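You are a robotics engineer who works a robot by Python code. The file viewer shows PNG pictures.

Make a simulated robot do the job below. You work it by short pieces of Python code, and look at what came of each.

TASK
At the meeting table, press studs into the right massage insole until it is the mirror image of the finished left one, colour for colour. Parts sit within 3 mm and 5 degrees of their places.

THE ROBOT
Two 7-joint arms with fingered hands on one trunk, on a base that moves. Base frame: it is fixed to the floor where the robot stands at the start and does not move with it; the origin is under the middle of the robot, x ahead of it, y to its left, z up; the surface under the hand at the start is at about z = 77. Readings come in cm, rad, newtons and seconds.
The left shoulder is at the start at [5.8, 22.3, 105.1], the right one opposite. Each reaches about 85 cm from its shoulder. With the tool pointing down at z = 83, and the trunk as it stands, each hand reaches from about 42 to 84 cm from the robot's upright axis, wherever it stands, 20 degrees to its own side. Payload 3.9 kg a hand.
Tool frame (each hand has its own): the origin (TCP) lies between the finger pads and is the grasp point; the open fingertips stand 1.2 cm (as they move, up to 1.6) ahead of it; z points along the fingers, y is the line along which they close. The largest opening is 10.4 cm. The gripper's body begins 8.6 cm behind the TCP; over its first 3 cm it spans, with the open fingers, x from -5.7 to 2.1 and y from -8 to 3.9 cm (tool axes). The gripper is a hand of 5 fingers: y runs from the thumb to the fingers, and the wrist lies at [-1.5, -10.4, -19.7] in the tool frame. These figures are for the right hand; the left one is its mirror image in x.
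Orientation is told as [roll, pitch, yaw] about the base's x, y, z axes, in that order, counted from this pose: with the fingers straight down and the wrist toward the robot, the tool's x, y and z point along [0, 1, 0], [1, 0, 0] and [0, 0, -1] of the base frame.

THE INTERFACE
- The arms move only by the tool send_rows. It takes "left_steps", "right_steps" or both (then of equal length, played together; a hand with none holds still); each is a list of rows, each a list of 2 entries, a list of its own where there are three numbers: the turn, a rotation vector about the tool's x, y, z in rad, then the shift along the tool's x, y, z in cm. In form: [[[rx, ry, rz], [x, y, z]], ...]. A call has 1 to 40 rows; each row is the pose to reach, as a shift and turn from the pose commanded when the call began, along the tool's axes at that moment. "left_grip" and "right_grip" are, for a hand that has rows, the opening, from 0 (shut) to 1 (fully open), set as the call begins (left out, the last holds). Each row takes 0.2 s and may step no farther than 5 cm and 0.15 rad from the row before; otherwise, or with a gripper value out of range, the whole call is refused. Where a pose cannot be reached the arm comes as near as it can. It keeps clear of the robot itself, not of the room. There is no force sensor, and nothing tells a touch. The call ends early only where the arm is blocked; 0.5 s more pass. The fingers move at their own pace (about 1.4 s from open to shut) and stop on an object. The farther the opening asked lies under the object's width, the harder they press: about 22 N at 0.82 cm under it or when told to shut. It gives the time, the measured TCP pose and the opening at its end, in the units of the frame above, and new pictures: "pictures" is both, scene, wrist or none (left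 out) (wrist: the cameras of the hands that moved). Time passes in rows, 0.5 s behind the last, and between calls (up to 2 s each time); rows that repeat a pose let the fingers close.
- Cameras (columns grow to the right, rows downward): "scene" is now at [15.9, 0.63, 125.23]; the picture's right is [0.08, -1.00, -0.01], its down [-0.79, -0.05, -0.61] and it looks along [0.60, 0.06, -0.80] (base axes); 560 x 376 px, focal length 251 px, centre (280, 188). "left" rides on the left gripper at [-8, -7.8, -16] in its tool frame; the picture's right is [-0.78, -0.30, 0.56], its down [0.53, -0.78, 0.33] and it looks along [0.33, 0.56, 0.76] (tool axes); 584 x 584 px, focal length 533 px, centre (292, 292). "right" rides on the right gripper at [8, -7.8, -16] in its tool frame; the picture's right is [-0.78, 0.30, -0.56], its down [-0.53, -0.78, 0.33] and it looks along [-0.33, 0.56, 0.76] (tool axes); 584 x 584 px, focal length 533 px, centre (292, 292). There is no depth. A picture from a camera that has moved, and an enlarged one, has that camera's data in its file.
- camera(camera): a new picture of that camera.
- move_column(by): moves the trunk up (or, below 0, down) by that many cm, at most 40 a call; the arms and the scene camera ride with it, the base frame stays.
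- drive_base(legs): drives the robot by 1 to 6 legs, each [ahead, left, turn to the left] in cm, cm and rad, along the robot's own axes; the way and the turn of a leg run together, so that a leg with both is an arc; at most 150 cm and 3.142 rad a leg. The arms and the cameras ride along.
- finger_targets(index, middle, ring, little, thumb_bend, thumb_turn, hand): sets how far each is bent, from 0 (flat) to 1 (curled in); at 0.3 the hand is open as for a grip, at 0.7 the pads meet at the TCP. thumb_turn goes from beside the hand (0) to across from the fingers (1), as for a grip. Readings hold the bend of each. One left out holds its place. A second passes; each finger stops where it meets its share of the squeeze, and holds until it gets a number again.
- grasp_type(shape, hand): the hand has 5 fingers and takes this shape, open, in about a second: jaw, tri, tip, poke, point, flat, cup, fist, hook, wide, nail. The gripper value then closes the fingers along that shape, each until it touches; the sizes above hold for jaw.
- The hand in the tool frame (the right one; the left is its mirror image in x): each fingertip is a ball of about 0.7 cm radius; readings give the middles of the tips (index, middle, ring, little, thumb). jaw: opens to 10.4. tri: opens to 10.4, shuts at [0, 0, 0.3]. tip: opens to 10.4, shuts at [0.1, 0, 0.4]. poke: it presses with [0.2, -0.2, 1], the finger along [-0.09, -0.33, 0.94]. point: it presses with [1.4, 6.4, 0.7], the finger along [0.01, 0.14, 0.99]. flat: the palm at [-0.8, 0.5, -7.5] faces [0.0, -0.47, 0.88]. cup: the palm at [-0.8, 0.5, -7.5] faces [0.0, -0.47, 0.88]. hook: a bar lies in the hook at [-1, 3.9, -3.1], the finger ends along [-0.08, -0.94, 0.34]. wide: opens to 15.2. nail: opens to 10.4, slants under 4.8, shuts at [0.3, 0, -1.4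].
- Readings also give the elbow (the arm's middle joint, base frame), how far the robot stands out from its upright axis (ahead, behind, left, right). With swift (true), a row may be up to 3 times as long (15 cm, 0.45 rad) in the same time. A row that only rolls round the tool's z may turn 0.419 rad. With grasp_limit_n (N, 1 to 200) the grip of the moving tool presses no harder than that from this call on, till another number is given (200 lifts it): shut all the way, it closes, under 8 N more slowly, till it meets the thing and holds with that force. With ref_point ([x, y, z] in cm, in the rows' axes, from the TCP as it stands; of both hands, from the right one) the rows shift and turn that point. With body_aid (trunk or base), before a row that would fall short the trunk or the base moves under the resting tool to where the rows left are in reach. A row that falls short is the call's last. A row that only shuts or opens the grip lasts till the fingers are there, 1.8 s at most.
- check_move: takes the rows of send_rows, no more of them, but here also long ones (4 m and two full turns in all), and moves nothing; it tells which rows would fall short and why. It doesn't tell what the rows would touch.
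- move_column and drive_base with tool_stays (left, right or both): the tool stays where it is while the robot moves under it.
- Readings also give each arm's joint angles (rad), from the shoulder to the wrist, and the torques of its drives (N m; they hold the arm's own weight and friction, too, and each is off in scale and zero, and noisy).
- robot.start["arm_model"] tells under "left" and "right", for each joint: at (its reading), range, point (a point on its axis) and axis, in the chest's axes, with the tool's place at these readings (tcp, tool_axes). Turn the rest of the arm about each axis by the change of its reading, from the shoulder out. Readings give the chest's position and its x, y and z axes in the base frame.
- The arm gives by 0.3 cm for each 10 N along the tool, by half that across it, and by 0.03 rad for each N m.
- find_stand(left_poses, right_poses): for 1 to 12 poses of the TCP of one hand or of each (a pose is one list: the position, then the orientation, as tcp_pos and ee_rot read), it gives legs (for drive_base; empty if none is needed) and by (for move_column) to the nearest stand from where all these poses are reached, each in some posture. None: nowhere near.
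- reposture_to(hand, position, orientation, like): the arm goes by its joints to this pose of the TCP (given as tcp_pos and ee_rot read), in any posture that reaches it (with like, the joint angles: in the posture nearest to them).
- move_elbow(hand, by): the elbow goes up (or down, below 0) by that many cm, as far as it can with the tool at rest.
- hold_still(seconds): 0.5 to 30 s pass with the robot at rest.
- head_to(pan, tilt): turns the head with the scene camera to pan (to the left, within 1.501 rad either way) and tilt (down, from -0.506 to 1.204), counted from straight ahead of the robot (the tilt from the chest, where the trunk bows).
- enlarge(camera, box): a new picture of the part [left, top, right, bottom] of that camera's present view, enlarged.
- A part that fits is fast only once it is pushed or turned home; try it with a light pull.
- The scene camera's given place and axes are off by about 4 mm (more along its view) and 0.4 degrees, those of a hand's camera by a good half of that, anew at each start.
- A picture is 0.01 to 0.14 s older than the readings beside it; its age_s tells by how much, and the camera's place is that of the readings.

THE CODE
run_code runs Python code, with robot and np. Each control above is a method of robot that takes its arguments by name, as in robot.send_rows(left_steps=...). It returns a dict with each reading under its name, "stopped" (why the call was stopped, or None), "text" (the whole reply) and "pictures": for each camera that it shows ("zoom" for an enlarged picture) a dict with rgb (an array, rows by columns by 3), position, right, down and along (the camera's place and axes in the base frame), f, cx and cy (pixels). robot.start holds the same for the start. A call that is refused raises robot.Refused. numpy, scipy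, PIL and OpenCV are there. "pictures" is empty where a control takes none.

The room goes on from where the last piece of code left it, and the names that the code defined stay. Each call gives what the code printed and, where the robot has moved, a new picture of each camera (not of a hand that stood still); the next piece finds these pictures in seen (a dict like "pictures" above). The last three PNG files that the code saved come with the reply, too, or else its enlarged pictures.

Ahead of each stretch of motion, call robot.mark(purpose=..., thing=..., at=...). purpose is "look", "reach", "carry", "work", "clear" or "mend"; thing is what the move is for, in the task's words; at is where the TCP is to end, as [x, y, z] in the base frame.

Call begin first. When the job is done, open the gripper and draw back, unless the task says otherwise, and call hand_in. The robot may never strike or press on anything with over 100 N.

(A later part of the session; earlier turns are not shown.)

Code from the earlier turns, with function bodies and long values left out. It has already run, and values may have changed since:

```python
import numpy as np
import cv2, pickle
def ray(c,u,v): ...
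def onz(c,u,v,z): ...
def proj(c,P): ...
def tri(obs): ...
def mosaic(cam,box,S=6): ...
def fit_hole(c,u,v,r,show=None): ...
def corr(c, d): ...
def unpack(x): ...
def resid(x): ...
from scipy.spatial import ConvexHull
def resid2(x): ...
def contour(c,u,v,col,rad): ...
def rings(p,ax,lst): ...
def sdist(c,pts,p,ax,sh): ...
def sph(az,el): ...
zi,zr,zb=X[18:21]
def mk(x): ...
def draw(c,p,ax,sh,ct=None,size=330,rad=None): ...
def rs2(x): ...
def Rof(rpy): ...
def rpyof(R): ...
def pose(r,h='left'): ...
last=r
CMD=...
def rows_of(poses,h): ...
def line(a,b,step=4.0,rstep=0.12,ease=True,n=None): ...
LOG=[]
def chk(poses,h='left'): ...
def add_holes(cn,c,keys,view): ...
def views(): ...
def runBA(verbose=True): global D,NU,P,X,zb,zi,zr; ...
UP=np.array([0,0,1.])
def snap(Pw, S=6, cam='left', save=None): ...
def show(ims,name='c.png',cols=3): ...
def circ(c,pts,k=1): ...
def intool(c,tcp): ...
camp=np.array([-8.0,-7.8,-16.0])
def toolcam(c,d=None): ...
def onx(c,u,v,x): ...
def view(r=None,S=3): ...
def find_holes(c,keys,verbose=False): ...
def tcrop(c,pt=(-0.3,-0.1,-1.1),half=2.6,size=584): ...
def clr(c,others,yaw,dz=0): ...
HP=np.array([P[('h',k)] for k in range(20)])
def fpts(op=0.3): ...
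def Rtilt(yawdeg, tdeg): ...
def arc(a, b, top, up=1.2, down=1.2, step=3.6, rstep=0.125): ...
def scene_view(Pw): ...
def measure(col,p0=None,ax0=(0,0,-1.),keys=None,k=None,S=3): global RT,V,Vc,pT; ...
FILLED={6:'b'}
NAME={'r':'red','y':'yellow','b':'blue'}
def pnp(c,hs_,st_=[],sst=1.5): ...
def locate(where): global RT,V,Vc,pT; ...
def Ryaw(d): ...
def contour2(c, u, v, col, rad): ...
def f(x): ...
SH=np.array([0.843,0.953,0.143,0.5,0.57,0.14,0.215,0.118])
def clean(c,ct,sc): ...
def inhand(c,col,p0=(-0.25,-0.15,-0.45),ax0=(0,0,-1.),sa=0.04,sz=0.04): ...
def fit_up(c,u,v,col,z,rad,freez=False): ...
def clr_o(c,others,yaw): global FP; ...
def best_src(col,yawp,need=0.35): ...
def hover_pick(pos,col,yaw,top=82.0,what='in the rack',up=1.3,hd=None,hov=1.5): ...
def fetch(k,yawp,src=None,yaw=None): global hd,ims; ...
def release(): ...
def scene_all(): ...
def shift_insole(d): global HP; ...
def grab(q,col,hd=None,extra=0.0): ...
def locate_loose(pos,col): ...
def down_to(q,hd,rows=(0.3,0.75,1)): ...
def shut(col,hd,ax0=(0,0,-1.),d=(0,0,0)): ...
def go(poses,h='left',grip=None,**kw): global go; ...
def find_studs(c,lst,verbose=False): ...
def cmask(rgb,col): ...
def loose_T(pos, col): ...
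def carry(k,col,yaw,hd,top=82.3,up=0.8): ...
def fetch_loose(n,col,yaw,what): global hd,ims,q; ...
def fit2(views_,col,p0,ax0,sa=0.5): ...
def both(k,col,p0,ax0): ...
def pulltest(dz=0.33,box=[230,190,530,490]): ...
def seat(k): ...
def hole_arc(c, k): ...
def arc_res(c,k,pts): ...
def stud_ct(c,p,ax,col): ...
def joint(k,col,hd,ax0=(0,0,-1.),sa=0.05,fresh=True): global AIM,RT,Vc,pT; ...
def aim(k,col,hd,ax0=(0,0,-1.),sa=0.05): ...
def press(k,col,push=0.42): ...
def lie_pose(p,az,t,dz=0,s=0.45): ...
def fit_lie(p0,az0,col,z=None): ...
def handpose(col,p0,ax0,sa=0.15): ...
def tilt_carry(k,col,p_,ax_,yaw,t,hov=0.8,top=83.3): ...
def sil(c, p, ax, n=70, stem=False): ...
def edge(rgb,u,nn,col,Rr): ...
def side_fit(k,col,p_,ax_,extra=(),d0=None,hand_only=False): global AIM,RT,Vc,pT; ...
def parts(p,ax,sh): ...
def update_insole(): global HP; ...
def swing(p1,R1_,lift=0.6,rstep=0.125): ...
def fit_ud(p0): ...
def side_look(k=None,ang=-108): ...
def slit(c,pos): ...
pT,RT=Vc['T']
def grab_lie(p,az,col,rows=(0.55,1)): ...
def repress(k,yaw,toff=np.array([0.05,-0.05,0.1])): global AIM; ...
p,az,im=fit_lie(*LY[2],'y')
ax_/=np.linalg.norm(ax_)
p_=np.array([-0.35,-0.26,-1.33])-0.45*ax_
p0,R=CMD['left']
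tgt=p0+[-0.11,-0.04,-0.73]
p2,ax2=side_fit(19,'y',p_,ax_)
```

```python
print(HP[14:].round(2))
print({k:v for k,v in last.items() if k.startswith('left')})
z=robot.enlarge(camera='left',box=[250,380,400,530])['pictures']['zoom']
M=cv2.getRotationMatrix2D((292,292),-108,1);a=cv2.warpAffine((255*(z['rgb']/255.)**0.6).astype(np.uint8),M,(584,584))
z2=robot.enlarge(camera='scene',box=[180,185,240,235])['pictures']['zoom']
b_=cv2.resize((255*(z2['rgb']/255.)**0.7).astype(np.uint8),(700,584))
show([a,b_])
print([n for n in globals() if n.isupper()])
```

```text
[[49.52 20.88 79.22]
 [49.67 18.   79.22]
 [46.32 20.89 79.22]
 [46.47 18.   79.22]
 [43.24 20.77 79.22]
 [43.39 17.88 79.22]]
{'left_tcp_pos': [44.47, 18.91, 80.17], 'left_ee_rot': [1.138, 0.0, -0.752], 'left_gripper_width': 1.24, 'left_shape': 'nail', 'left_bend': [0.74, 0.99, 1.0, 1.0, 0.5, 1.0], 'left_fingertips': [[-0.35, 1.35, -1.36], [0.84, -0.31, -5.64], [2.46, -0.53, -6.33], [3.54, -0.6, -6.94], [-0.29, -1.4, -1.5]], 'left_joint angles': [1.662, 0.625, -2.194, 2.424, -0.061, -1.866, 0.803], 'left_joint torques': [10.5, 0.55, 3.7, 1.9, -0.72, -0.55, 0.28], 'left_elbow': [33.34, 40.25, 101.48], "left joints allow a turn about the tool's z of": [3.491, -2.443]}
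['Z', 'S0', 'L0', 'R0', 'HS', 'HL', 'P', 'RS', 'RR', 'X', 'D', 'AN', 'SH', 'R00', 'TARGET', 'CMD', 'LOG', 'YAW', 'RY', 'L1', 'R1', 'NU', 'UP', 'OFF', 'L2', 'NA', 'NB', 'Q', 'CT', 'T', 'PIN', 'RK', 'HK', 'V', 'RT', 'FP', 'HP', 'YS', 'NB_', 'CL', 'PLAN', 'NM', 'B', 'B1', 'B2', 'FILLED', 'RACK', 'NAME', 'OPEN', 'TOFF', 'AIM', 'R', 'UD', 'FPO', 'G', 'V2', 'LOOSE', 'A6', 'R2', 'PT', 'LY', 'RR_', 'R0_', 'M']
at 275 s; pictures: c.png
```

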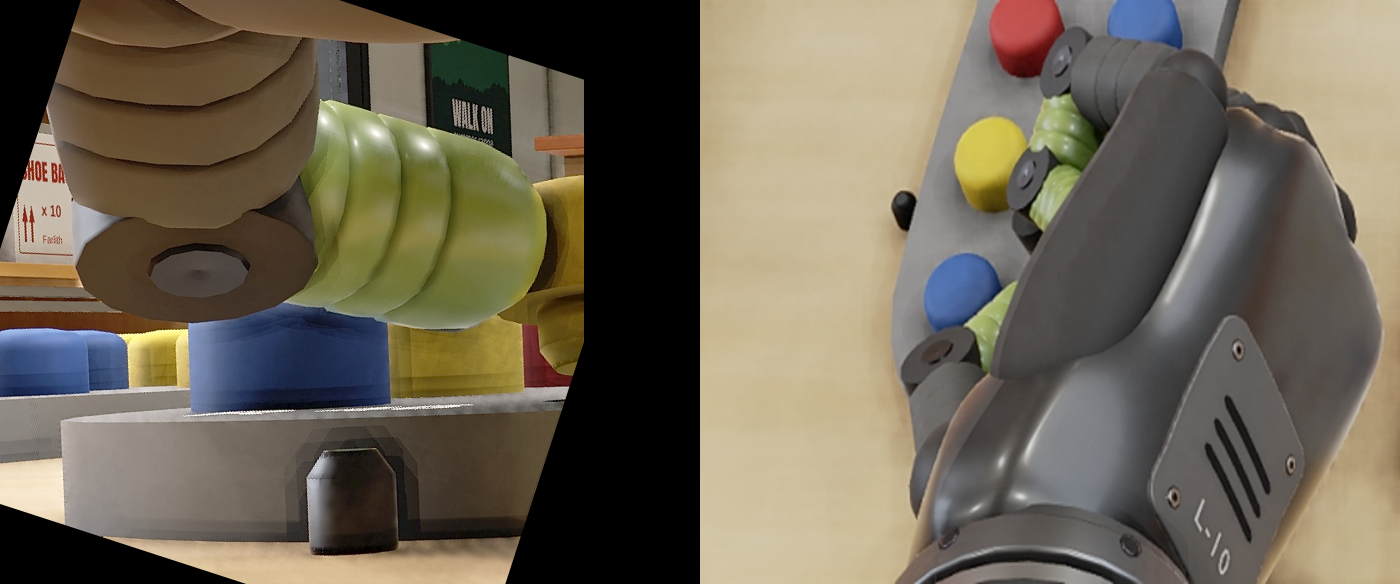

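```python
import re
print(LOG[-1])
for l in LOG[-22:]:
    out=[]
    for key in ['left_tcp_pos','left_ee_rot','left_joint angles','left_joint torques']:
        m=re.search(re.escape(key)+r'\W+?(\[[^\]]*\])',l);out.append(m.group(1) if m else None)
    print(*out)
print(robot.start['arm_model']['left'])
```

```text
time_s: 275.1
left_tcp_pos: [44.47, 18.91, 80.17]
left_ee_rot: [1.138, 0.0, -0.752]
left_gripper_width: 1.24
left_shape: nail
left_bend: [0.74, 0.99, 1.0, 1.0, 0.5, 1.0]
left_fingertips: [[-0.35, 1.35, -1.36], [0.84, -0.31, -5.64], [2.46, -0.53, -6.33], [3.54, -0.6, -6.94], [-0.29, -1.4, -1.5]]
left_joint angles: [1.662, 0.625, -2.194, 2.424, -0.061, -1.866, 0.803]
left_joint torques: [10.5, 0.55, 3.7, 1.9, -0.72, -0.55, 0.28]
left_elbow: [33.34, 40.25, 101.48]
right_tcp_pos: [42.95, -33.0, 104.06]
right_ee_rot: [0.001, 0.001, -0.002]
right_gripper_width: 10.36
right_shape: jaw
right_bend: [0.3, 0.3, 0.3, 0.3, 0.3, 0.97]
right_fingertips: [[0.6, 5.8, 0.34], [-1.1, 5.9, 0.35], [-2.8, 5.95, 0.02], [-4.32, 5.72, -1.98], [0.02, -5.84, 0.2]]
right_joint angles: [1.972, 1.323, -1.134, 2.101, 1.503, -1.651, 0.756]
right_joint torques: [8.99, -2.84, 4.27, -1.46, -0.5, 0.46, -0.16]
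right_elbow: [15.01, -53.61, 108.14]
left joints allow a turn about the tool's z of: [3.491, -2.443]
trunk travel left (down, up): [-17.5, 21.6]
robot x, y, heading: [0.45, 0.0, 0.003]
stands out: [50.6, 42.4, 47.7, 60.9]
chest position: [1.96, -0.12, 105.65]
chest axes: [[0.9857, 0.0001, -0.1688], [0.0, 1.0, 0.0009], [0.1688, -0.0009, 0.9857]]
head pan, tilt: [0.077, 0.75]
[48.83, 6.78, 78.56] [-0.38, -0.002, -1.516] [1.703, 0.534, -1.803, 1.33, 2.36, -1.122, -0.864] [15.82, 1.32, 4.92, -1.04, 0.34, 0.23, 0.19]
[48.83, 6.76, 78.56] [-0.38, -0.003, -1.516] [1.702, 0.534, -1.803, 1.33, 2.36, -1.122, -0.864] [14.8, 0.83, 4.4, -1.78, 0.11, 0.08, 0.13]
[50.46, 7.12, 79.7] [1.068, 0.002, -1.519] [1.445, 0.85, -1.785, 2.224, -0.079, -0.766, 0.218] [10.69, 1.53, 5.06, 2.33, -0.57, 0.4, 0.17]
[50.48, 7.3, 79.6] [1.068, 0.002, -1.519] [1.436, 0.848, -1.784, 2.218, -0.087, -0.764, 0.22] [10.68, 1.58, 5.1, 2.44, -0.61, 0.08, 0.21]
[50.46, 7.28, 79.59] [1.068, 0.003, -1.519] [1.436, 0.846, -1.784, 2.218, -0.086, -0.764, 0.22] [11.21, 1.58, 4.73, 2.79, -0.63, 0.24, 0.19]
[49.08, 7.18, 79.32] [-0.431, -0.005, -1.53] [1.724, 0.51, -1.831, 1.267, 2.435, -1.189, -0.897] [16.26, 0.73, 5.3, -1.79, 0.41, 0.05, 0.15]
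[48.96, 6.93, 78.46] [-0.43, -0.002, -1.53] [1.71, 0.506, -1.831, 1.265, 2.426, -1.176, -0.901] [16.1, 0.45, 5.31, -2.1, 0.38, 0.35, 0.13]
[48.94, 6.92, 78.47] [-0.428, -0.002, -1.53] [1.71, 0.506, -1.831, 1.267, 2.426, -1.175, -0.901] [16.32, 0.67, 4.73, -1.37, 0.42, 0.13, 0.15]
[44.55, 20.9, 80.52] [1.064, -0.001, -1.519] [1.445, 1.419, -1.845, 2.4, -0.232, -0.384, 0.237] [6.72, 2.66, 4.09, 2.66, -0.27, 0.15, 0.16]
[44.69, 20.82, 79.93] [1.064, 0.001, -1.52] [1.417, 1.407, -1.836, 2.386, -0.281, -0.386, 0.272] [5.97, 2.66, 4.02, 3.6, -0.35, 0.12, 0.22]
[44.54, 20.9, 79.47] [1.065, -0.001, -1.519] [1.393, 1.396, -1.829, 2.375, -0.318, -0.389, 0.298] [6.2, 2.72, 3.76, 3.14, -0.36, 0.0, 0.21]
[44.59, 20.86, 79.43] [1.065, 0.001, -1.518] [1.393, 1.398, -1.829, 2.375, -0.316, -0.389, 0.297] [6.65, 3.17, 4.04, 4.05, -0.36, 0.84, 0.21]
[43.42, 20.53, 79.21] [0.008, -0.001, -1.523] [1.953, 1.084, -2.044, 1.906, 2.133, -0.838, -1.014] [11.88, -0.23, 4.98, -0.63, 0.15, 0.78, 0.16]
[43.44, 20.76, 78.48] [0.006, 0.001, -1.519] [1.934, 1.082, -2.044, 1.895, 2.131, -0.827, -1.028] [10.96, -0.39, 4.71, -0.6, 0.16, 0.73, 0.17]
[43.43, 20.76, 78.49] [0.006, 0.001, -1.519] [1.934, 1.082, -2.044, 1.897, 2.129, -0.827, -1.026] [10.49, -0.62, 5.39, -1.32, 0.23, 0.66, 0.1]
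[43.61, 20.71, 78.39] [0.002, -0.006, -1.52] [1.927, 1.072, -2.058, 1.876, 2.155, -0.82, -1.054] [8.83, -0.28, 3.11, -1.26, -0.28, 0.41, 0.17]
[43.55, 20.7, 78.43] [0.0, 0.0, -1.522] [1.93, 1.07, -2.056, 1.88, 2.15, -0.824, -1.045] [10.96, -1.17, 5.23, -1.65, 0.16, 0.67, 0.22]
[61.23, 0.83, 79.11] [-0.224, -0.001, -1.489] [1.679, 0.11, -1.754, 0.593, 2.377, -1.274, -1.094] [18.54, 0.88, 3.46, -1.8, 0.36, 0.15, 0.14]
[61.27, 0.97, 77.76] [-0.224, 0.001, -1.489] [1.651, 0.096, -1.747, 0.56, 2.367, -1.274, -1.119] [18.81, 0.4, 3.33, -1.84, 0.36, 0.37, 0.15]
[61.28, 0.96, 77.79] [-0.224, -0.001, -1.489] [1.651, 0.096, -1.747, 0.56, 2.368, -1.274, -1.119] [18.48, 0.54, 3.22, -2.01, 0.33, 0.21, 0.15]
[44.71, 18.96, 80.74] [1.138, 0.0, -0.752] [1.717, 0.606, -2.232, 2.429, -0.019, -1.861, 0.846] [11.64, 1.36, 3.1, 1.75, -0.71, -0.58, 0.14]
[44.47, 18.91, 80.17] [1.138, 0.0, -0.752] [1.662, 0.625, -2.194, 2.424, -0.061, -1.866, 0.803] [10.5, 0.55, 3.7, 1.9, -0.72, -0.55, 0.28]
{'at': [1.6331, 0.55152, -0.6271, 1.64881, 0.91717, -2.01044, 0.63827], 'range': [[-1.15192, 2.96706], [-0.40143, 2.56563], [-2.56563, 2.56563], [0.03491, 2.51327], [-2.86234, 2.86234], [-2.00713, 2.00713], [-3.00197, 3.00197]], 'point': [[3.77, 15.36, 0.03], [3.77, 22.31, 0.03], [12.12, 27.46, 0.57], [32.12, 38.48, 3.49], [35.67, 34.23, 11.67], [39.53, 23.14, 28.55], [43.54, 23.14, 24.79]], 'axis': [[0.0, -1.0, 0.0], [-0.0644, 0.0, 0.9979], [-0.8499, -0.5241, -0.0549], [0.4613, -0.6896, -0.5582], [-0.1878, 0.539, -0.8211], [-0.408, -0.8032, -0.434], [-0.7286, 0.0, 0.685]], 'slides': [False, False, False, False, False, False, False], 'tcp': [53.17, 21.64, 10.89], 'tool_axes': [[-0.0001, 1.0, -0.0001], [0.9855, 0.0001, 0.1696], [0.1696, -0.0001, -0.9855]]}
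at 275 s; pictures: none, as the robot has not moved
```

```python
p0,R=CMD['left']
r=go([(p0+[-0.005,-0.01,-0.18],R),(p0+[-0.015,-0.025,-0.36],R),(p0+[-0.02,-0.03,-0.5],R)])
print(r['left_joint torques'])
V=view(); p3,ax3=side_fit(19,'y',p2,ax2)
```

```text
t 276.0 tcp [44.35 18.88 79.57] err [-0.12  0.02  0.12] rot [1.136, -0.002, -0.751] rerr [-0.    -0.003 -0.001] w 1.24 tips [-0.35, 1.35, -1.36] [-0.33, -1.39, -1.6]  
[10.65, 1.22, 3.39, 2.51, -0.71, -0.59, 0.26]
edges 114 0.44 d [-0.135  0.055 -0.053 -0.001 -0.001 -0.003] sd [0.028 0.029 0.041] T-cmd [ 0.11 -0.07  0.13] T-read [ 0.22 -0.09  0.  ]
in hand [-0.81 -0.28 -1.18] [ 0.974  0.017 -0.226] 33 | stem tip - hole [-0.06 -0.02 -0.45] axis [0.15 0.14 0.98]
at 276 s; pictures: scene, left, c.png
```

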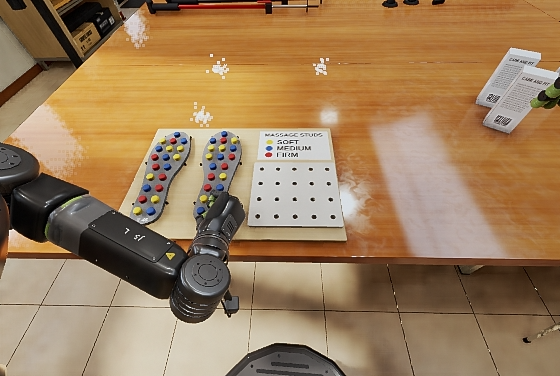

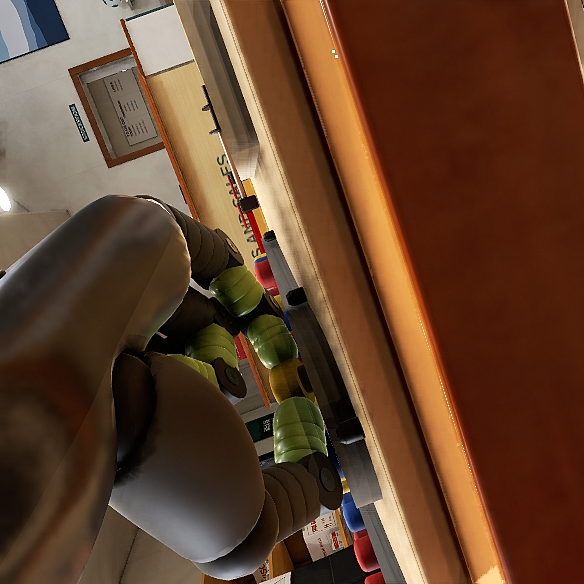

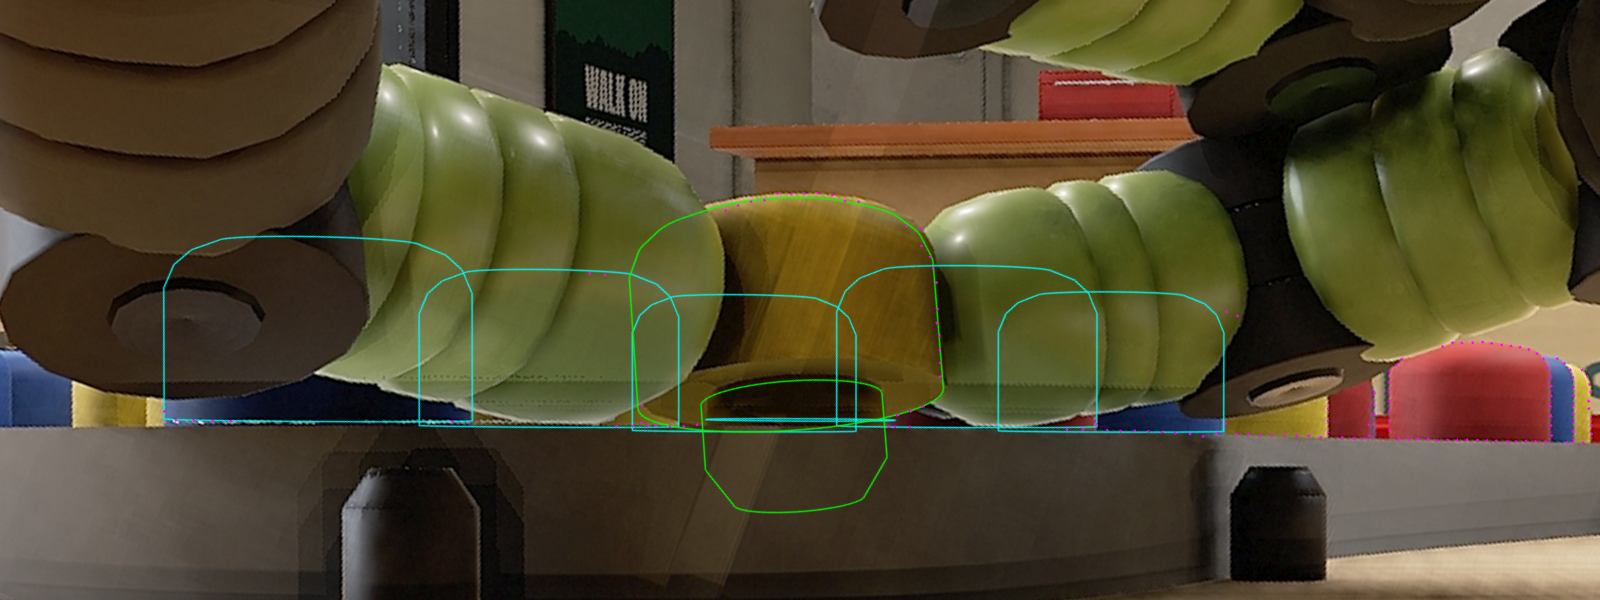

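```python
p0,R=CMD['left']
robot.mark(purpose='work',thing='let the yellow stud settle in its hole',at=p0.round(1).tolist())
r=go([(p0+[0,0,0.02],R),(p0+[0,0,0.08],R)],grip=0.25)
show([side_look()])
```

```text
t 277.6 tcp [44.54 19.1  79.55] err [0.07 0.24 0.02] rot [1.136, -0.002, -0.751] rerr [-0.    -0.003 -0.001] w 2.72 tips [-0.16, 1.99, -1.4] [-0.18, -2.19, -1.52]
at 278 s; pictures: scene, left, c.png
```

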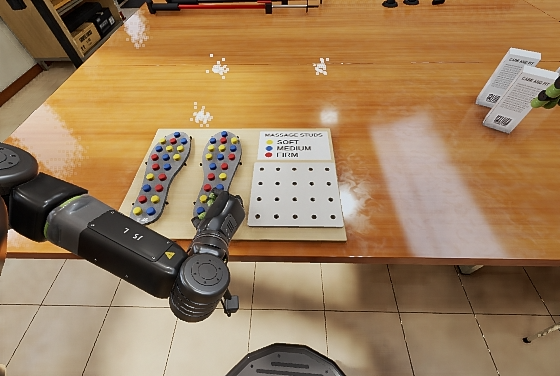

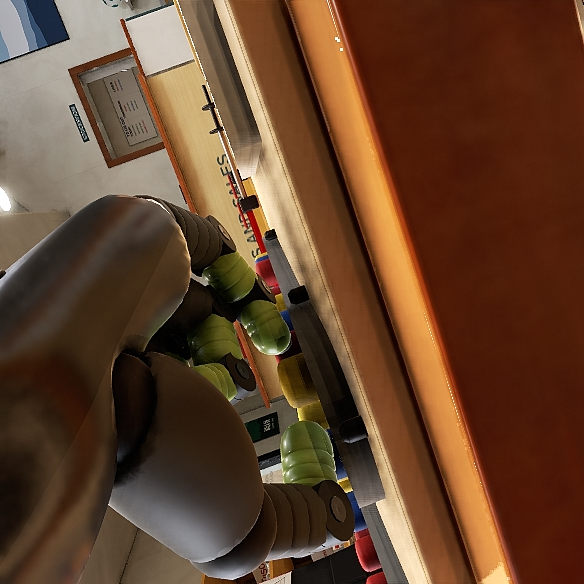

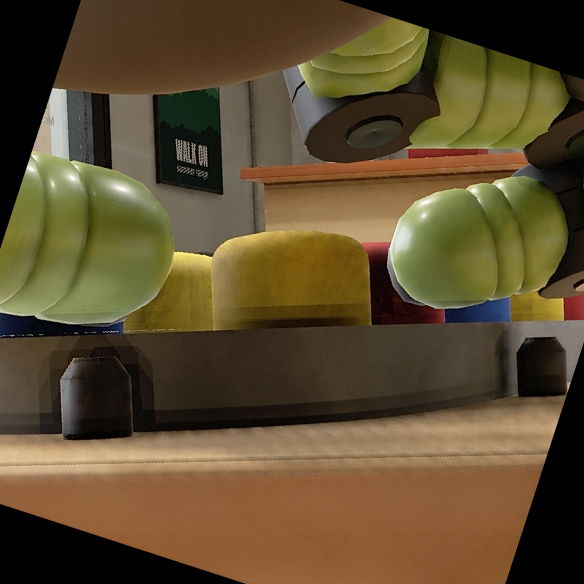

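```python
FILLED[19]='y'
R=Ryaw(-70)
TIP=np.array([-0.2,-0.2,1.0])
ztop=zi+1.01
p1=np.r_[HP[19][:2],ztop+2.0]-R@TIP-np.array([0.05,-0.05,0.1])
path=swing(p1,R,lift=0.9,rstep=0.14)
print(len(path),p1)
print(chk(path))
far=np.r_[HP[0][:2],ztop-0.5]-R@TIP
print(chk(path+[(p1+(far-p1)*t,R) for t in np.linspace(0.15,1,7)]))
```

```text
12 [43.59429963 17.81205013 83.13072027]
every row is in reach
left fingertips at the last pose, as now bent (base frame): [[44.1, 15.9, 84.6], [44.3, 18.6, 88.0], [45.7, 19.4, 88.8], [46.7, 19.9, 89.4], [42.7, 19.9, 84.7]]
None
every row is in reach
left fingertips at the last pose, as now bent (base frame): [[69.0, 18.8, 82.3], [69.2, 21.5, 85.7], [70.6, 22.3, 86.5], [71.6, 22.8, 87.1], [67.6, 22.8, 82.4]]
None
at 278 s; pictures: scene
```

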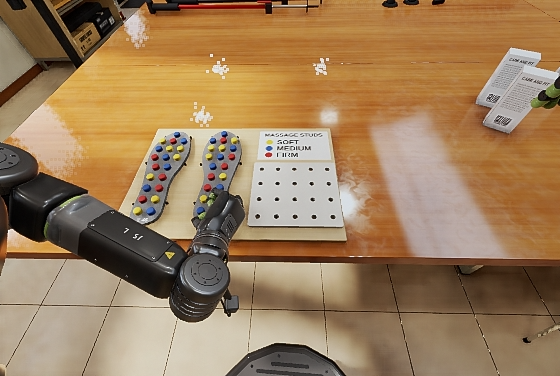

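```python
robot.mark(purpose='reach',thing='top of the last yellow stud, to press it home',at=p1.round(1).tolist())
r=go(path)
r=robot.grasp_type(shape='poke',hand='left');last=r
print({k:v for k,v in r.items() if k.startswith('left')})
locate('insole')
```

```text
t 281.3 tcp [43.6  17.82 83.2 ] err [0.01 0.01 0.07] rot [0.004, -0.003, -1.219] rerr [-0.001 -0.005  0.003] w 2.66 tips [-0.16, 1.99, -1.4] [-0.23, -2.12, -1.51]  
{'left_tcp_pos': [43.58, 17.8, 83.21], 'left_ee_rot': [0.004, -0.005, -1.219], 'left_gripper_width': 0.0, 'left_shape': 'poke', 'left_bend': [0.67, 0.91, 0.93, 0.93, 1.0, 0.95], 'left_fingertips': [[-0.24, 0.7, 0.54], [0.91, -0.27, -4.52], [2.51, -0.72, -5.23], [3.8, -0.85, -5.64], [-1.0, 0.06, -3.9]], 'left_joint angles': [1.997, 1.108, -1.95, 2.059, 1.852, -0.773, -0.419], 'left_joint torques': [11.0, -0.77, 5.25, -1.83, -0.06, 1.07, 0.11], 'left_elbow': [21.98, 50.85, 108.24]}
holes 0 studs 2 T [43.67 17.59 83.01] [ 0.005 -0.004 -1.22 ] res 0.57 T-cmd [ 0.08 -0.22 -0.12] T-read [ 0.09 -0.21 -0.2 ]
at 283 s; pictures: scene, left, 2225_zoom.png, 2226_zoom.png, 2227_zoom.png
```

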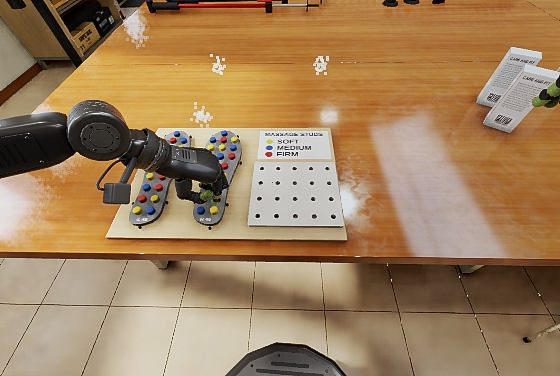

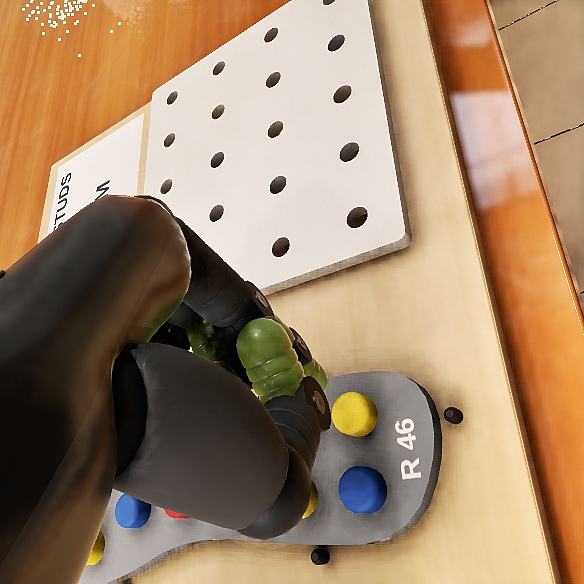

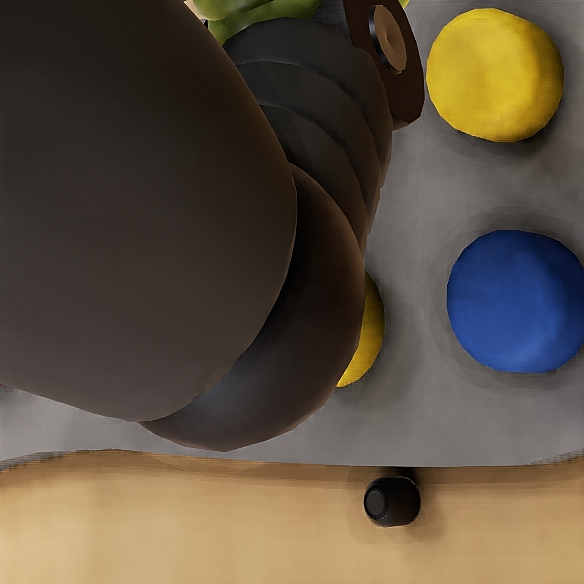

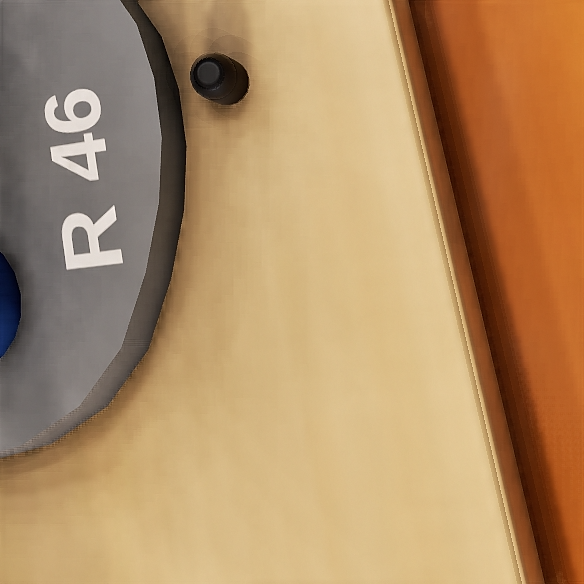

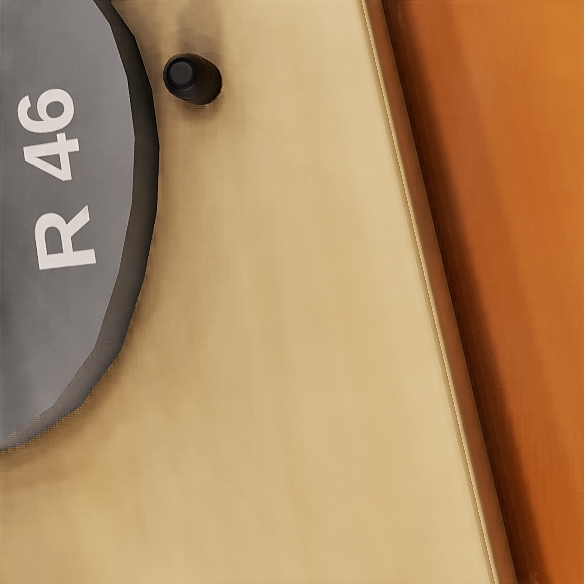

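```python
r=robot.camera(camera='left');print(r['text'][:900])
ft=np.array(r.get('left_fingertips',last['left_fingertips'])[0])
pT_=np.array(last['left_tcp_pos'])+[0.09,-0.15,0.0];R=CMD['left'][1]
w=pT_+R@ft;print('tip',w,'stud top',HP[19]+[0,0,1.01])
B=scene_view(HP[19]+[1.5,0,1.5])
im=cv2.resize(B['rgb'],None,fx=3,fy=3,interpolation=cv2.INTER_CUBIC);im=(255*(im/255.)**0.7).astype(np.uint8)
u=proj(B,w)*3;rad=0.7*B['f']/np.dot(w-B['position'],B['along'])*3
cv2.circle(im,tuple(u.astype(int)),int(rad),(255,0,255),1)
for j in (16,17,18,19):
    q=proj(B,parts(HP[j],UP,SH)[0]);q=q[ConvexHull(q).vertices];cv2.polylines(im,[np.round(q*3).astype(np.int32)],True,(0,255,255),1)
u=u.astype(int);im=np.pad(im,((400,400),(400,400),(0,0)))[u[1]+50:u[1]+750,u[0]+50:u[0]+750]
show([im])
```

```text
taken
tip [43.68388787 16.91013033 82.67      ] stud top [43.38795708 17.88158462 80.23072027]
at 283 s; pictures: c.png
```

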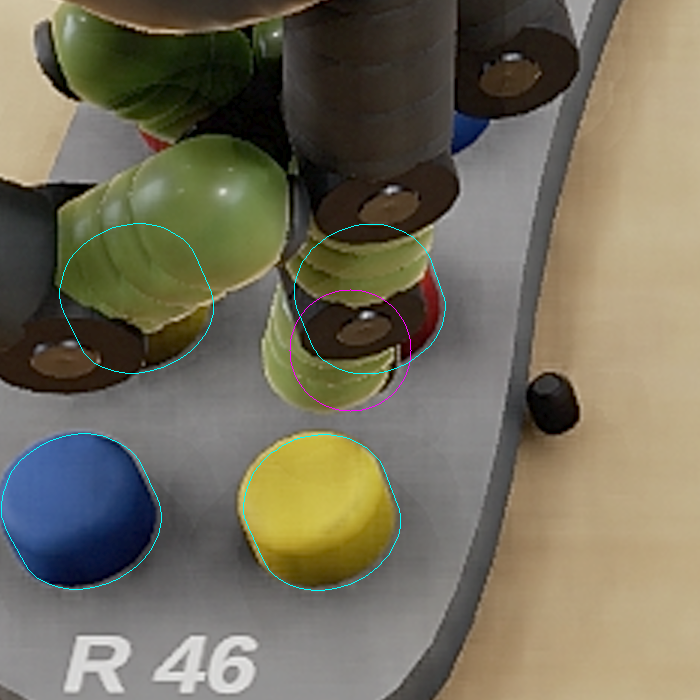

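```python
R=CMD['left'][1];toff=np.array([0.08,-0.12,0.08])
ft=np.array([-0.24,0.3,0.45])
p0=CMD['left'][0]
p1=HP[19]+[0,0,1.01+0.7+0.5]-R@ft-toff
r=go([(0.5*(p0+p1)+0.3*np.r_[(p1-p0)[:2],0],R),(p1,R)])
def tipview(k):
    ft=np.array(last['left_fingertips'][0]);R=pose(last)[1]
    w=np.array(last['left_tcp_pos'])+[0.09,-0.15,0.0]+R@ft;print('tip-studtop',(w-HP[k]-[0,0,1.71]).round(2),last['left_bend'],last['left_joint torques'])
    B=scene_view(HP[k]+[0.5,0,1.0])
    im=cv2.resize(B['rgb'],None,fx=3,fy=3,interpolation=cv2.INTER_CUBIC);im=(255*(im/255.)**0.7).astype(np.uint8)
    u=proj(B,w)*3;rad=0.7*B['f']/np.dot(w-B['position'],B['along'])*3
    cv2.circle(im,tuple(u.astype(int)),int(rad),(255,0,255),1)
    q=proj(B,parts(HP[k],UP,SH)[0]);q=q[ConvexHull(q).vertices];cv2.polylines(im,[np.round(q*3).astype(np.int32)],True,(0,255,255),1)
    u=u.astype(int);return np.pad(im,((400,400),(400,400),(0,0)))[u[1]+150:u[1]+650,u[0]+150:u[0]+650]
show([tipview(19)])
```

```text
t 284.0 tcp [43.39 18.3  81.62] err [-0.04 -0.07 -0.18] rot [0.004, -0.003, -1.219] rerr [-0.001 -0.005  0.003] w 0.0 tips [-0.16, 0.12, 0.28] [-0.63, -0.29, -4.11]  
tip-studtop [-0.02  0.1   0.41] [0.71, 0.93, 0.95, 0.96, 1.0, 1.0] [10.84, -0.53, 5.05, -0.5, -0.02, 0.98, 0.18]
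at 284 s; pictures: scene, left, c.png
```

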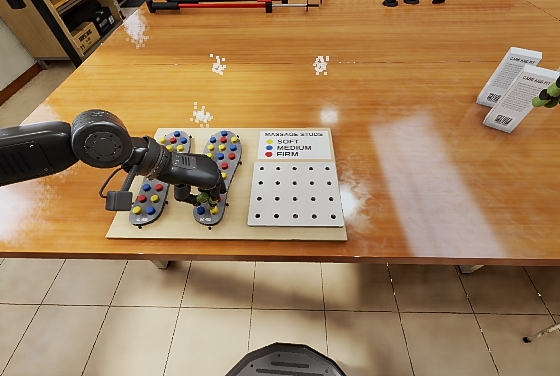

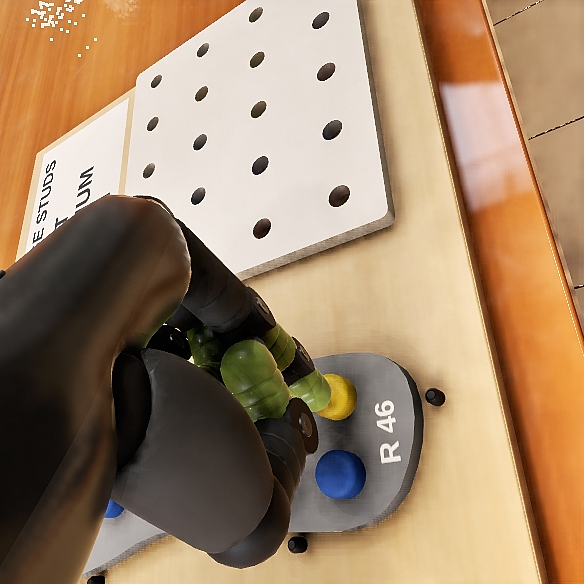

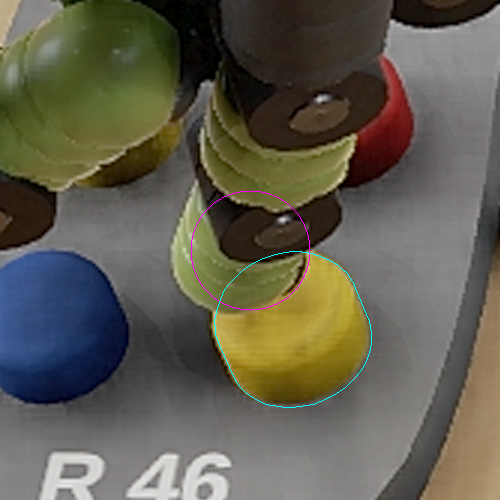

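```python
ft=np.array([-0.18,0.0,0.3]);toff=np.array([0.06,-0.12,0.06])
def over(k,h,R=R):return HP[k]+[0,0,1.71+h]-R@ft-toff
print(over(19,0.5)-CMD['left'][0])
t0=np.array(last['left_joint torques'])
robot.mark(purpose='work',thing='press the yellow stud home',at=over(19,0).round(1).tolist())
r=go([(over(19,0.1),R),(over(19,-0.2),R),(over(19,-0.45),R)])
print('dtorque',(np.array(r['left_joint torques'])-t0).round(2))
show([tipview(19)])
```

```text
[ 0.06622449 -0.30242899 -0.13      ]
t 285.1 tcp [43.61 17.96 81.03] err [ 0.11 -0.1   0.31] rot [0.006, -0.007, -1.218] rerr [-0.005 -0.008  0.004] w 0.0 tips [-0.31, -0.21, 0.3] [-0.63, -0.29, -4.11]  
dtorque [-3.06  0.21 -2.26 -1.01 -0.17 -1.08 -0.09]
tip-studtop [-0.05  0.02 -0.2 ] [0.71, 0.93, 0.95, 0.96, 1.0, 1.0] [7.78, -0.32, 2.79, -1.51, -0.19, -0.1, 0.09]
at 285 s; pictures: scene, left, c.png
```

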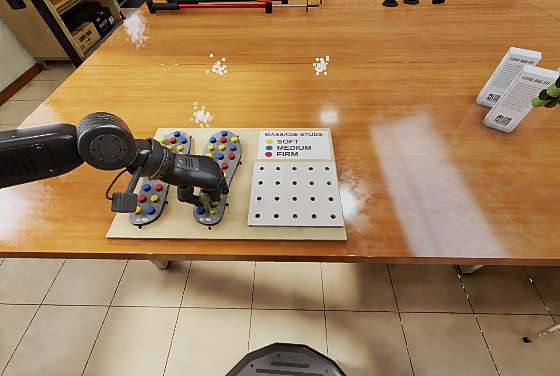

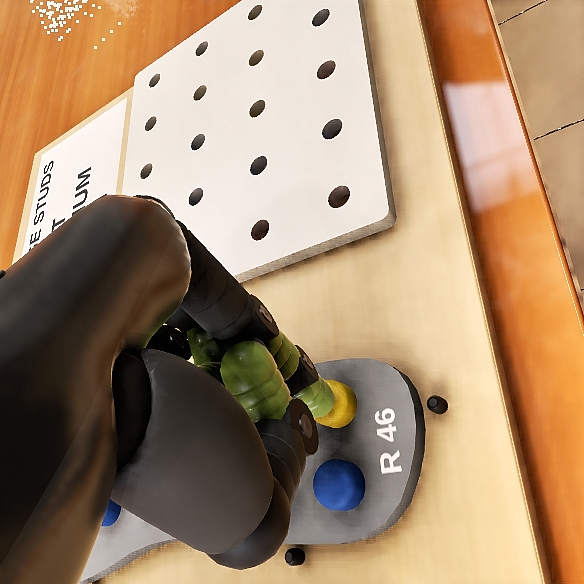

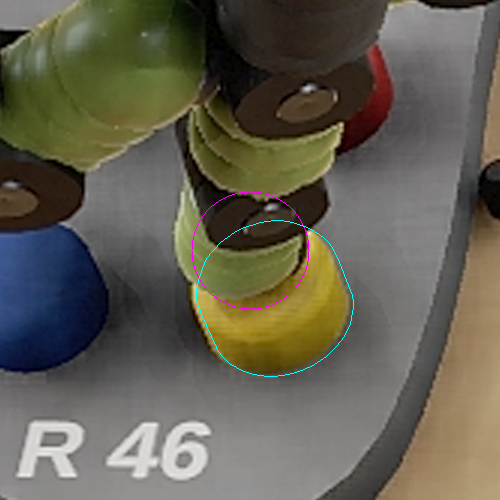

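```python
def poke(k,depth=0.55):
    p0,R=CMD['left'];b=over(k,0.55);a=np.r_[p0[:2],b[2]-0.15]
    n=max(2,int(np.ceil(np.linalg.norm(b-a)/2.6)));path=[(a,R)]
    for i in range(1,n+1):
        t=i/n;s=0.4*t+0.6*(3*t*t-2*t**3);path.append((a+(b-a)*s+[0,0,0.55*np.sin(np.pi*t)],R))
    path+=[(over(k,0.05),R),(over(k,-0.3),R),(over(k,-depth),R)]
    robot.mark(purpose='work',thing='press the '+NAME[FILLED[k]]+' stud home',at=over(k,-0.2).round(1).tolist())
    r=go(path);assert not r['stopped']
    return r['left_tcp_pos'][2]-CMD['left'][0][2]
ims=[]
for k in (18,17):
    e=poke(k);ims.append(tipview(k));show(ims)
print(HP[:,:2].round(1).tolist())
```

```text
t 286.9 tcp [43.47 20.78 81.24] err [ 0.13 -0.17  0.62] rot [0.006, -0.007, -1.218] rerr [-0.005 -0.008  0.004] w 0.0 tips [-0.31, -0.21, 0.3] [-0.63, -0.29, -4.11]  
tip-studtop [-0.04 -0.05  0.01] [0.71, 0.93, 0.95, 0.96, 1.0, 1.0] [7.52, -0.5, 2.36, -1.45, -0.32, -0.24, 0.05]
t 288.6 tcp [46.87 18.22 81.05] err [0.29 0.04 0.43] rot [0.007, -0.009, -1.219] rerr [-0.006 -0.01   0.003] w 0.0 tips [-0.32, -0.13, 0.33] [-0.63, -0.29, -4.11]  
tip-studtop [ 0.14  0.08 -0.21] [0.71, 0.93, 0.95, 0.96, 1.0, 1.0] [8.14, -0.6, 2.78, -1.34, -0.33, -0.27, 0.04]
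[[68.2, 20.9], [65.3, 23.4], [65.5, 20.5], [65.7, 17.6], [62.4, 23.1], [62.5, 20.2], [62.7, 17.3], [59.3, 22.9], [59.4, 20.0], [59.6, 17.1], [56.1, 21.2], [56.2, 18.3], [52.8, 20.8], [53.0, 17.9], [49.5, 20.9], [49.7, 18.0], [46.3, 20.9], [46.5, 18.0], [43.2, 20.8], [43.4, 17.9]]
at 289 s; pictures: scene, left, c.png
```

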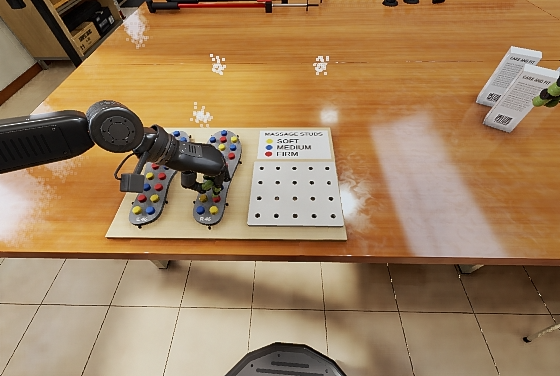

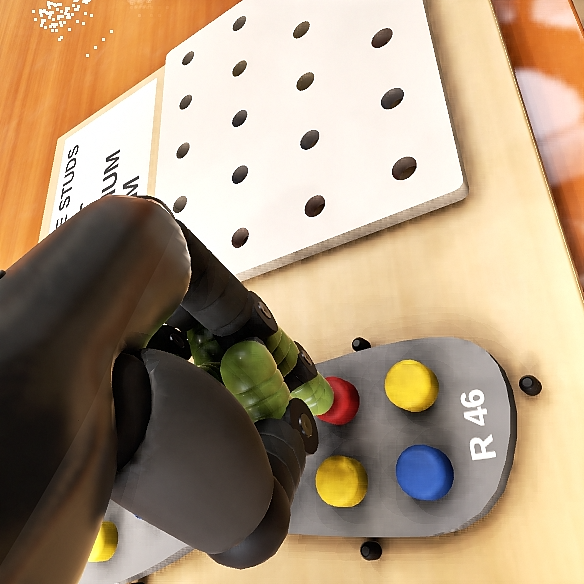

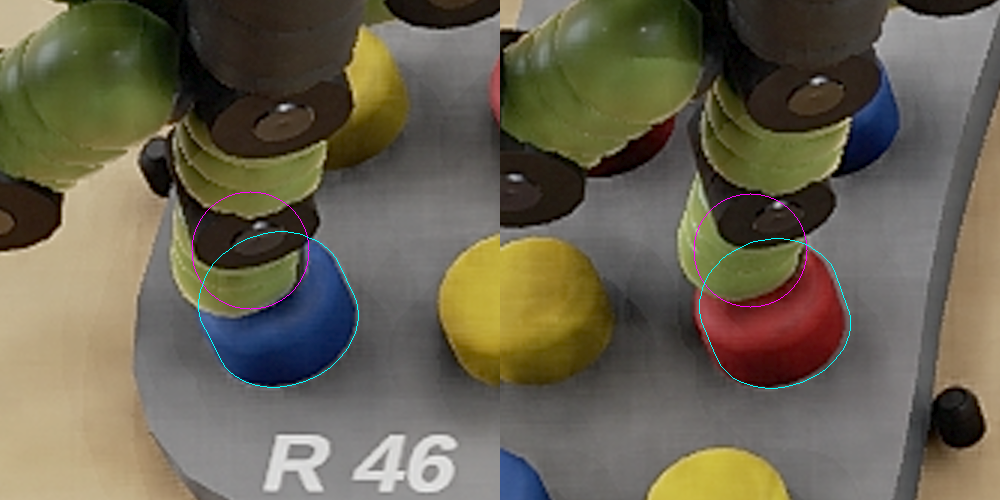

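```python
toff=np.array([0.16,-0.08,0.06])
ims=[]
for k in (14,12,13,11,10):
    e=poke(k);ims.append(cv2.resize(tipview(k),(380,380)));show(ims)
    assert 0.2<e<0.9
```

```text
t 290.3 tcp [49.57 20.96 81.24] err [ 0.04 -0.06  0.62] rot [0.007, -0.009, -1.219] rerr [-0.006 -0.01   0.003] w 0.0 tips [-0.31, -0.14, 0.21] [-0.63, -0.29, -4.11]  
tip-studtop [-0.19 -0.05  0.1 ] [0.72, 0.93, 0.95, 0.96, 1.0, 1.0] [7.86, -0.08, 2.14, -2.38, -0.46, -0.51, 0.02]
t 292.1 tcp [53.05 20.96 81.25] err [ 0.23 -0.    0.63] rot [0.007, -0.009, -1.219] rerr [-0.006 -0.01   0.003] w 0.0 tips [-0.29, -0.06, 0.31] [-0.63, -0.29, -4.11]  
tip-studtop [ 0.04 -0.06  0.01] [0.71, 0.93, 0.95, 0.96, 1.0, 1.0] [9.12, -0.1, 2.56, -1.64, -0.31, -0.26, 0.08]
t 293.7 tcp [52.96 17.74 81.18] err [-0.01 -0.34  0.56] rot [0.007, -0.009, -1.219] rerr [-0.006 -0.01   0.003] w 0.0 tips [-0.29, -0.2, 0.18] [-0.63, -0.29, -4.11]  
tip-studtop [-0.25 -0.26  0.07] [0.72, 0.93, 0.95, 0.96, 1.0, 1.0] [9.86, -0.09, 2.59, -2.67, -0.43, -0.26, 0.05]
t 295.3 tcp [56.4  18.29 81.17] err [ 0.15 -0.14  0.55] rot [0.007, -0.009, -1.219] rerr [-0.006 -0.01   0.003] w 0.0 tips [-0.23, -0.19, 0.23] [-0.63, -0.29, -4.11]  
tip-studtop [-0.03 -0.05  0.01] [0.72, 0.93, 0.95, 0.96, 1.0, 1.0] [10.83, -0.02, 2.77, -0.59, -0.1, -0.57, 0.17]
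t 297.1 tcp [56.17 20.99 81.26] err [ 0.08 -0.33  0.64] rot [0.003, -0.008, -1.221] rerr [-0.006 -0.006  0.001] w 0.0 tips [-0.2, -0.05, 0.32] [-0.63, -0.29, -4.11]  
tip-studtop [-0.03 -0.36  0.01] [0.71, 0.93, 0.95, 0.96, 1.0, 1.0] [11.02, 0.69, 2.46, -2.48, -0.61, 0.05, 0.08]
at 297 s; pictures: scene, left, c.png
```

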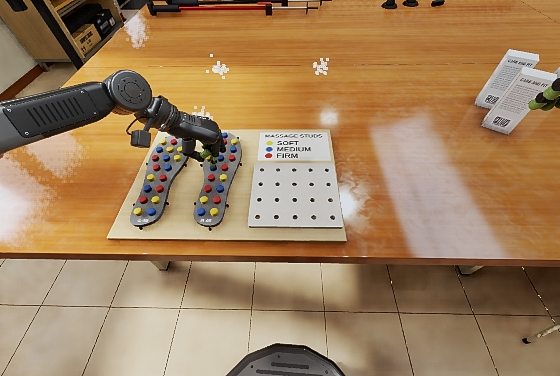

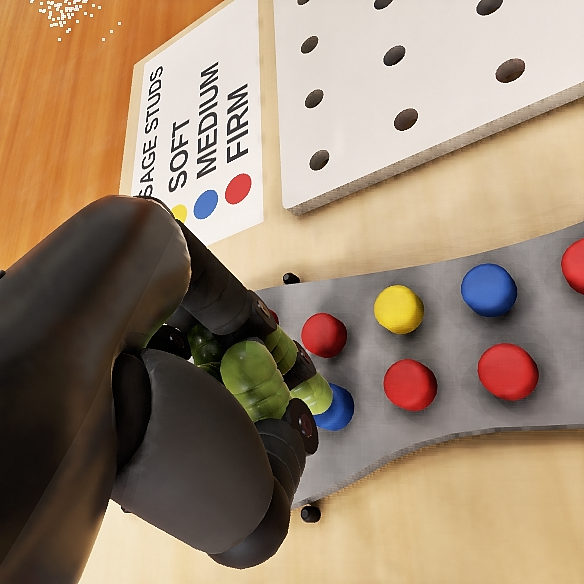

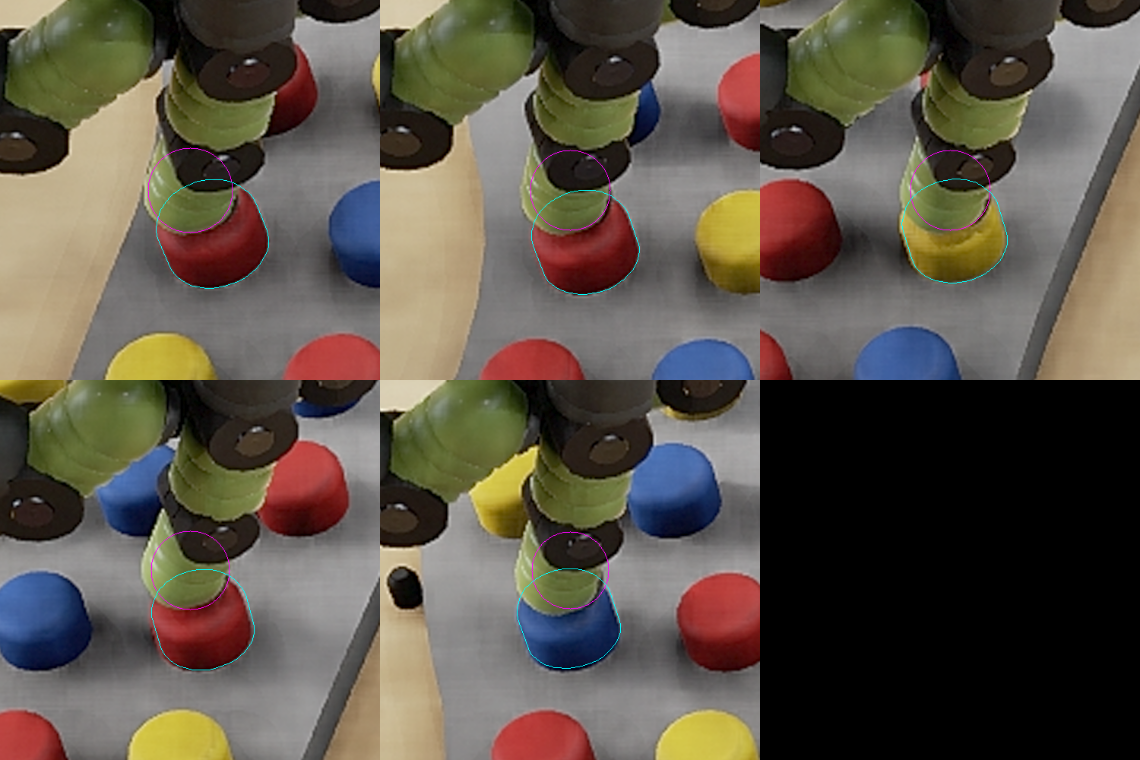

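```python
import ast
rec=[]
for l in LOG:
    d={}
    for ln in l.split('\n'):
        if ': ' in ln:
            k_,v=ln.split(': ',1)
            try:d[k_]=ast.literal_eval(v)
            except Exception:pass
    if 'left_tcp_pos' in d:rec.append(d)
for k in (0,1,2,3,4,5,6,7,8,9,15,16):
    print('h',k)
    for d in rec:
        p=np.array(d['left_tcp_pos'])
        if np.linalg.norm(p[:2]-HP[k][:2])<1.0 and p[2]<80.2 and d['left_shape']!='poke':
            t=d['left_joint torques'];print('   ',d['time_s'],p[2],d['left_ee_rot'][0],d['left_gripper_width'],t[0],t[2],t[5])
```

```text
h 0
Traceback (most recent call last):
  File "code114", line 15, in <module>
    if np.linalg.norm(p[:2]-HP[k][:2])<1.0 and p[2]<80.2 and d['left_shape']!='poke':
                                                             ~^^^^^^^^^^^^^^
KeyError: 'left_shape'
at 297 s; pictures: none, as the robot has not moved
```

```python
for k in (0,1,2,3,4,5,6,7,8,9,15,16):
    print('h',k)
    for d in rec:
        p=np.array(d['left_tcp_pos'])
        if np.linalg.norm(p[:2]-HP[k][:2])<1.0 and p[2]<80.2:
            t=d['left_joint torques'];print('   ',d['time_s'],p[2],d['left_ee_rot'][0],d['left_gripper_width'],t[0],t[2],t[5])
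```

```text
h 0
    191.9 79.42 0.0 1.15 18.39 2.76 0.53
    192.9 79.1 0.0 1.14 19.08 3.25 0.42
    194.4 78.33 0.002 1.22 13.77 1.57 0.79
    195.3 78.35 0.001 2.21 17.98 2.54 0.49
h 1
    162.2 79.51 0.006 1.16 16.95 5.2 0.96
    163.7 78.36 0.005 1.09 13.52 3.94 0.63
    164.5 78.61 0.005 0.91 16.38 5.3 0.99
    165.0 78.54 0.005 0.91 15.59 5.19 1.07
    165.6 78.5 0.005 1.31 16.02 5.13 1.02
    166.9 78.48 0.005 1.38 16.09 5.0 1.05
    167.5 78.86 0.005 1.13 16.31 5.12 0.97
    168.2 78.47 0.006 1.17 12.87 3.71 0.47
    168.7 78.51 0.004 1.16 16.41 4.71 0.86
    169.3 78.77 0.005 1.13 17.34 5.49 1.06
    169.9 78.48 0.006 1.17 13.97 3.71 0.83
    170.8 78.41 0.005 2.07 15.68 5.31 1.04
h 2
    149.7 79.54 0.004 1.26 16.96 4.89 0.92
    151.1 78.23 0.006 1.34 13.86 2.79 0.47
    152.0 78.28 0.005 2.1 16.87 4.13 0.68
h 3
    180.0 79.7 0.0 1.13 16.67 4.77 0.09
    180.6 79.25 0.0 1.13 17.23 4.68 0.0
    181.9 78.48 -0.003 1.23 13.88 3.26 0.17
    182.7 78.56 -0.001 2.01 17.42 4.67 -0.12
h 4
    136.8 79.6 0.006 1.13 15.33 5.53 1.22
    138.1 78.4 0.007 1.2 11.49 3.69 0.66
    139.0 78.39 0.0 2.19 14.65 5.17 1.12
h 5
    29.3 79.85 0.0 1.19 15.84 4.72 1.05
    30.6 79.3 0.0 1.2 15.51 4.78 0.93
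    31.8 78.34 0.0 1.31 11.61 3.65 0.01
    32.7 78.46 -0.002 2.13 14.9 4.8 1.15
h 6
    15.1 79.28 -0.001 1.14 15.03 4.63 1.28
    16.8 78.48 -0.001 1.14 14.28 4.08 0.91
    17.3 78.36 0.001 1.2 11.6 3.07 0.38
    18.8 78.92 0.001 1.13 16.21 4.98 1.16
    19.4 78.53 0.001 1.13 14.82 5.02 1.22
    21.0 78.49 0.001 2.46 15.87 5.08 1.17
h 7
    124.9 79.55 -0.002 1.17 13.57 5.79 0.86
    126.4 78.57 -0.004 1.28 10.38 4.01 0.91
    127.3 78.38 -0.002 2.15 13.14 6.04 0.95
h 8
    39.8 79.25 -0.001 1.06 14.85 4.69 1.04
    41.1 78.43 0.002 1.06 13.0 3.31 0.89
    42.0 78.69 -0.003 2.01 15.15 4.95 0.83
    43.3 78.72 -0.002 1.19 14.93 4.24 1.04
    44.1 79.2 -0.003 1.16 15.93 4.72 0.93
    44.9 78.73 0.001 1.18 13.5 3.91 0.83
    45.7 78.76 -0.002 2.04 15.17 4.97 0.89
h 9
    52.7 79.47 0.002 1.15 14.55 4.78 1.24
    53.3 79.47 0.004 1.15 14.04 4.98 1.22
    54.7 78.46 0.004 1.21 12.49 3.7 1.22
    55.5 78.48 0.001 2.04 15.15 5.09 0.96
h 15
    114.5 79.81 -0.001 1.07 12.18 5.21 0.99
    115.0 79.23 -0.001 1.07 12.01 5.62 1.0
    116.3 78.41 0.001 1.16 8.07 3.37 0.69
    117.2 78.41 0.001 2.16 11.58 5.24 0.95
h 16
    214.7 79.26 -0.001 2.6 11.97 5.4 0.47
    215.4 78.58 0.004 2.6 11.62 5.14 0.64
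    216.6 78.58 0.004 1.23 11.76 5.19 0.48
    217.4 78.42 0.006 1.12 8.25 2.63 0.4
    218.3 78.42 0.002 2.17 11.17 4.78 0.61
at 297 s; pictures: none, as the robot has not moved
```

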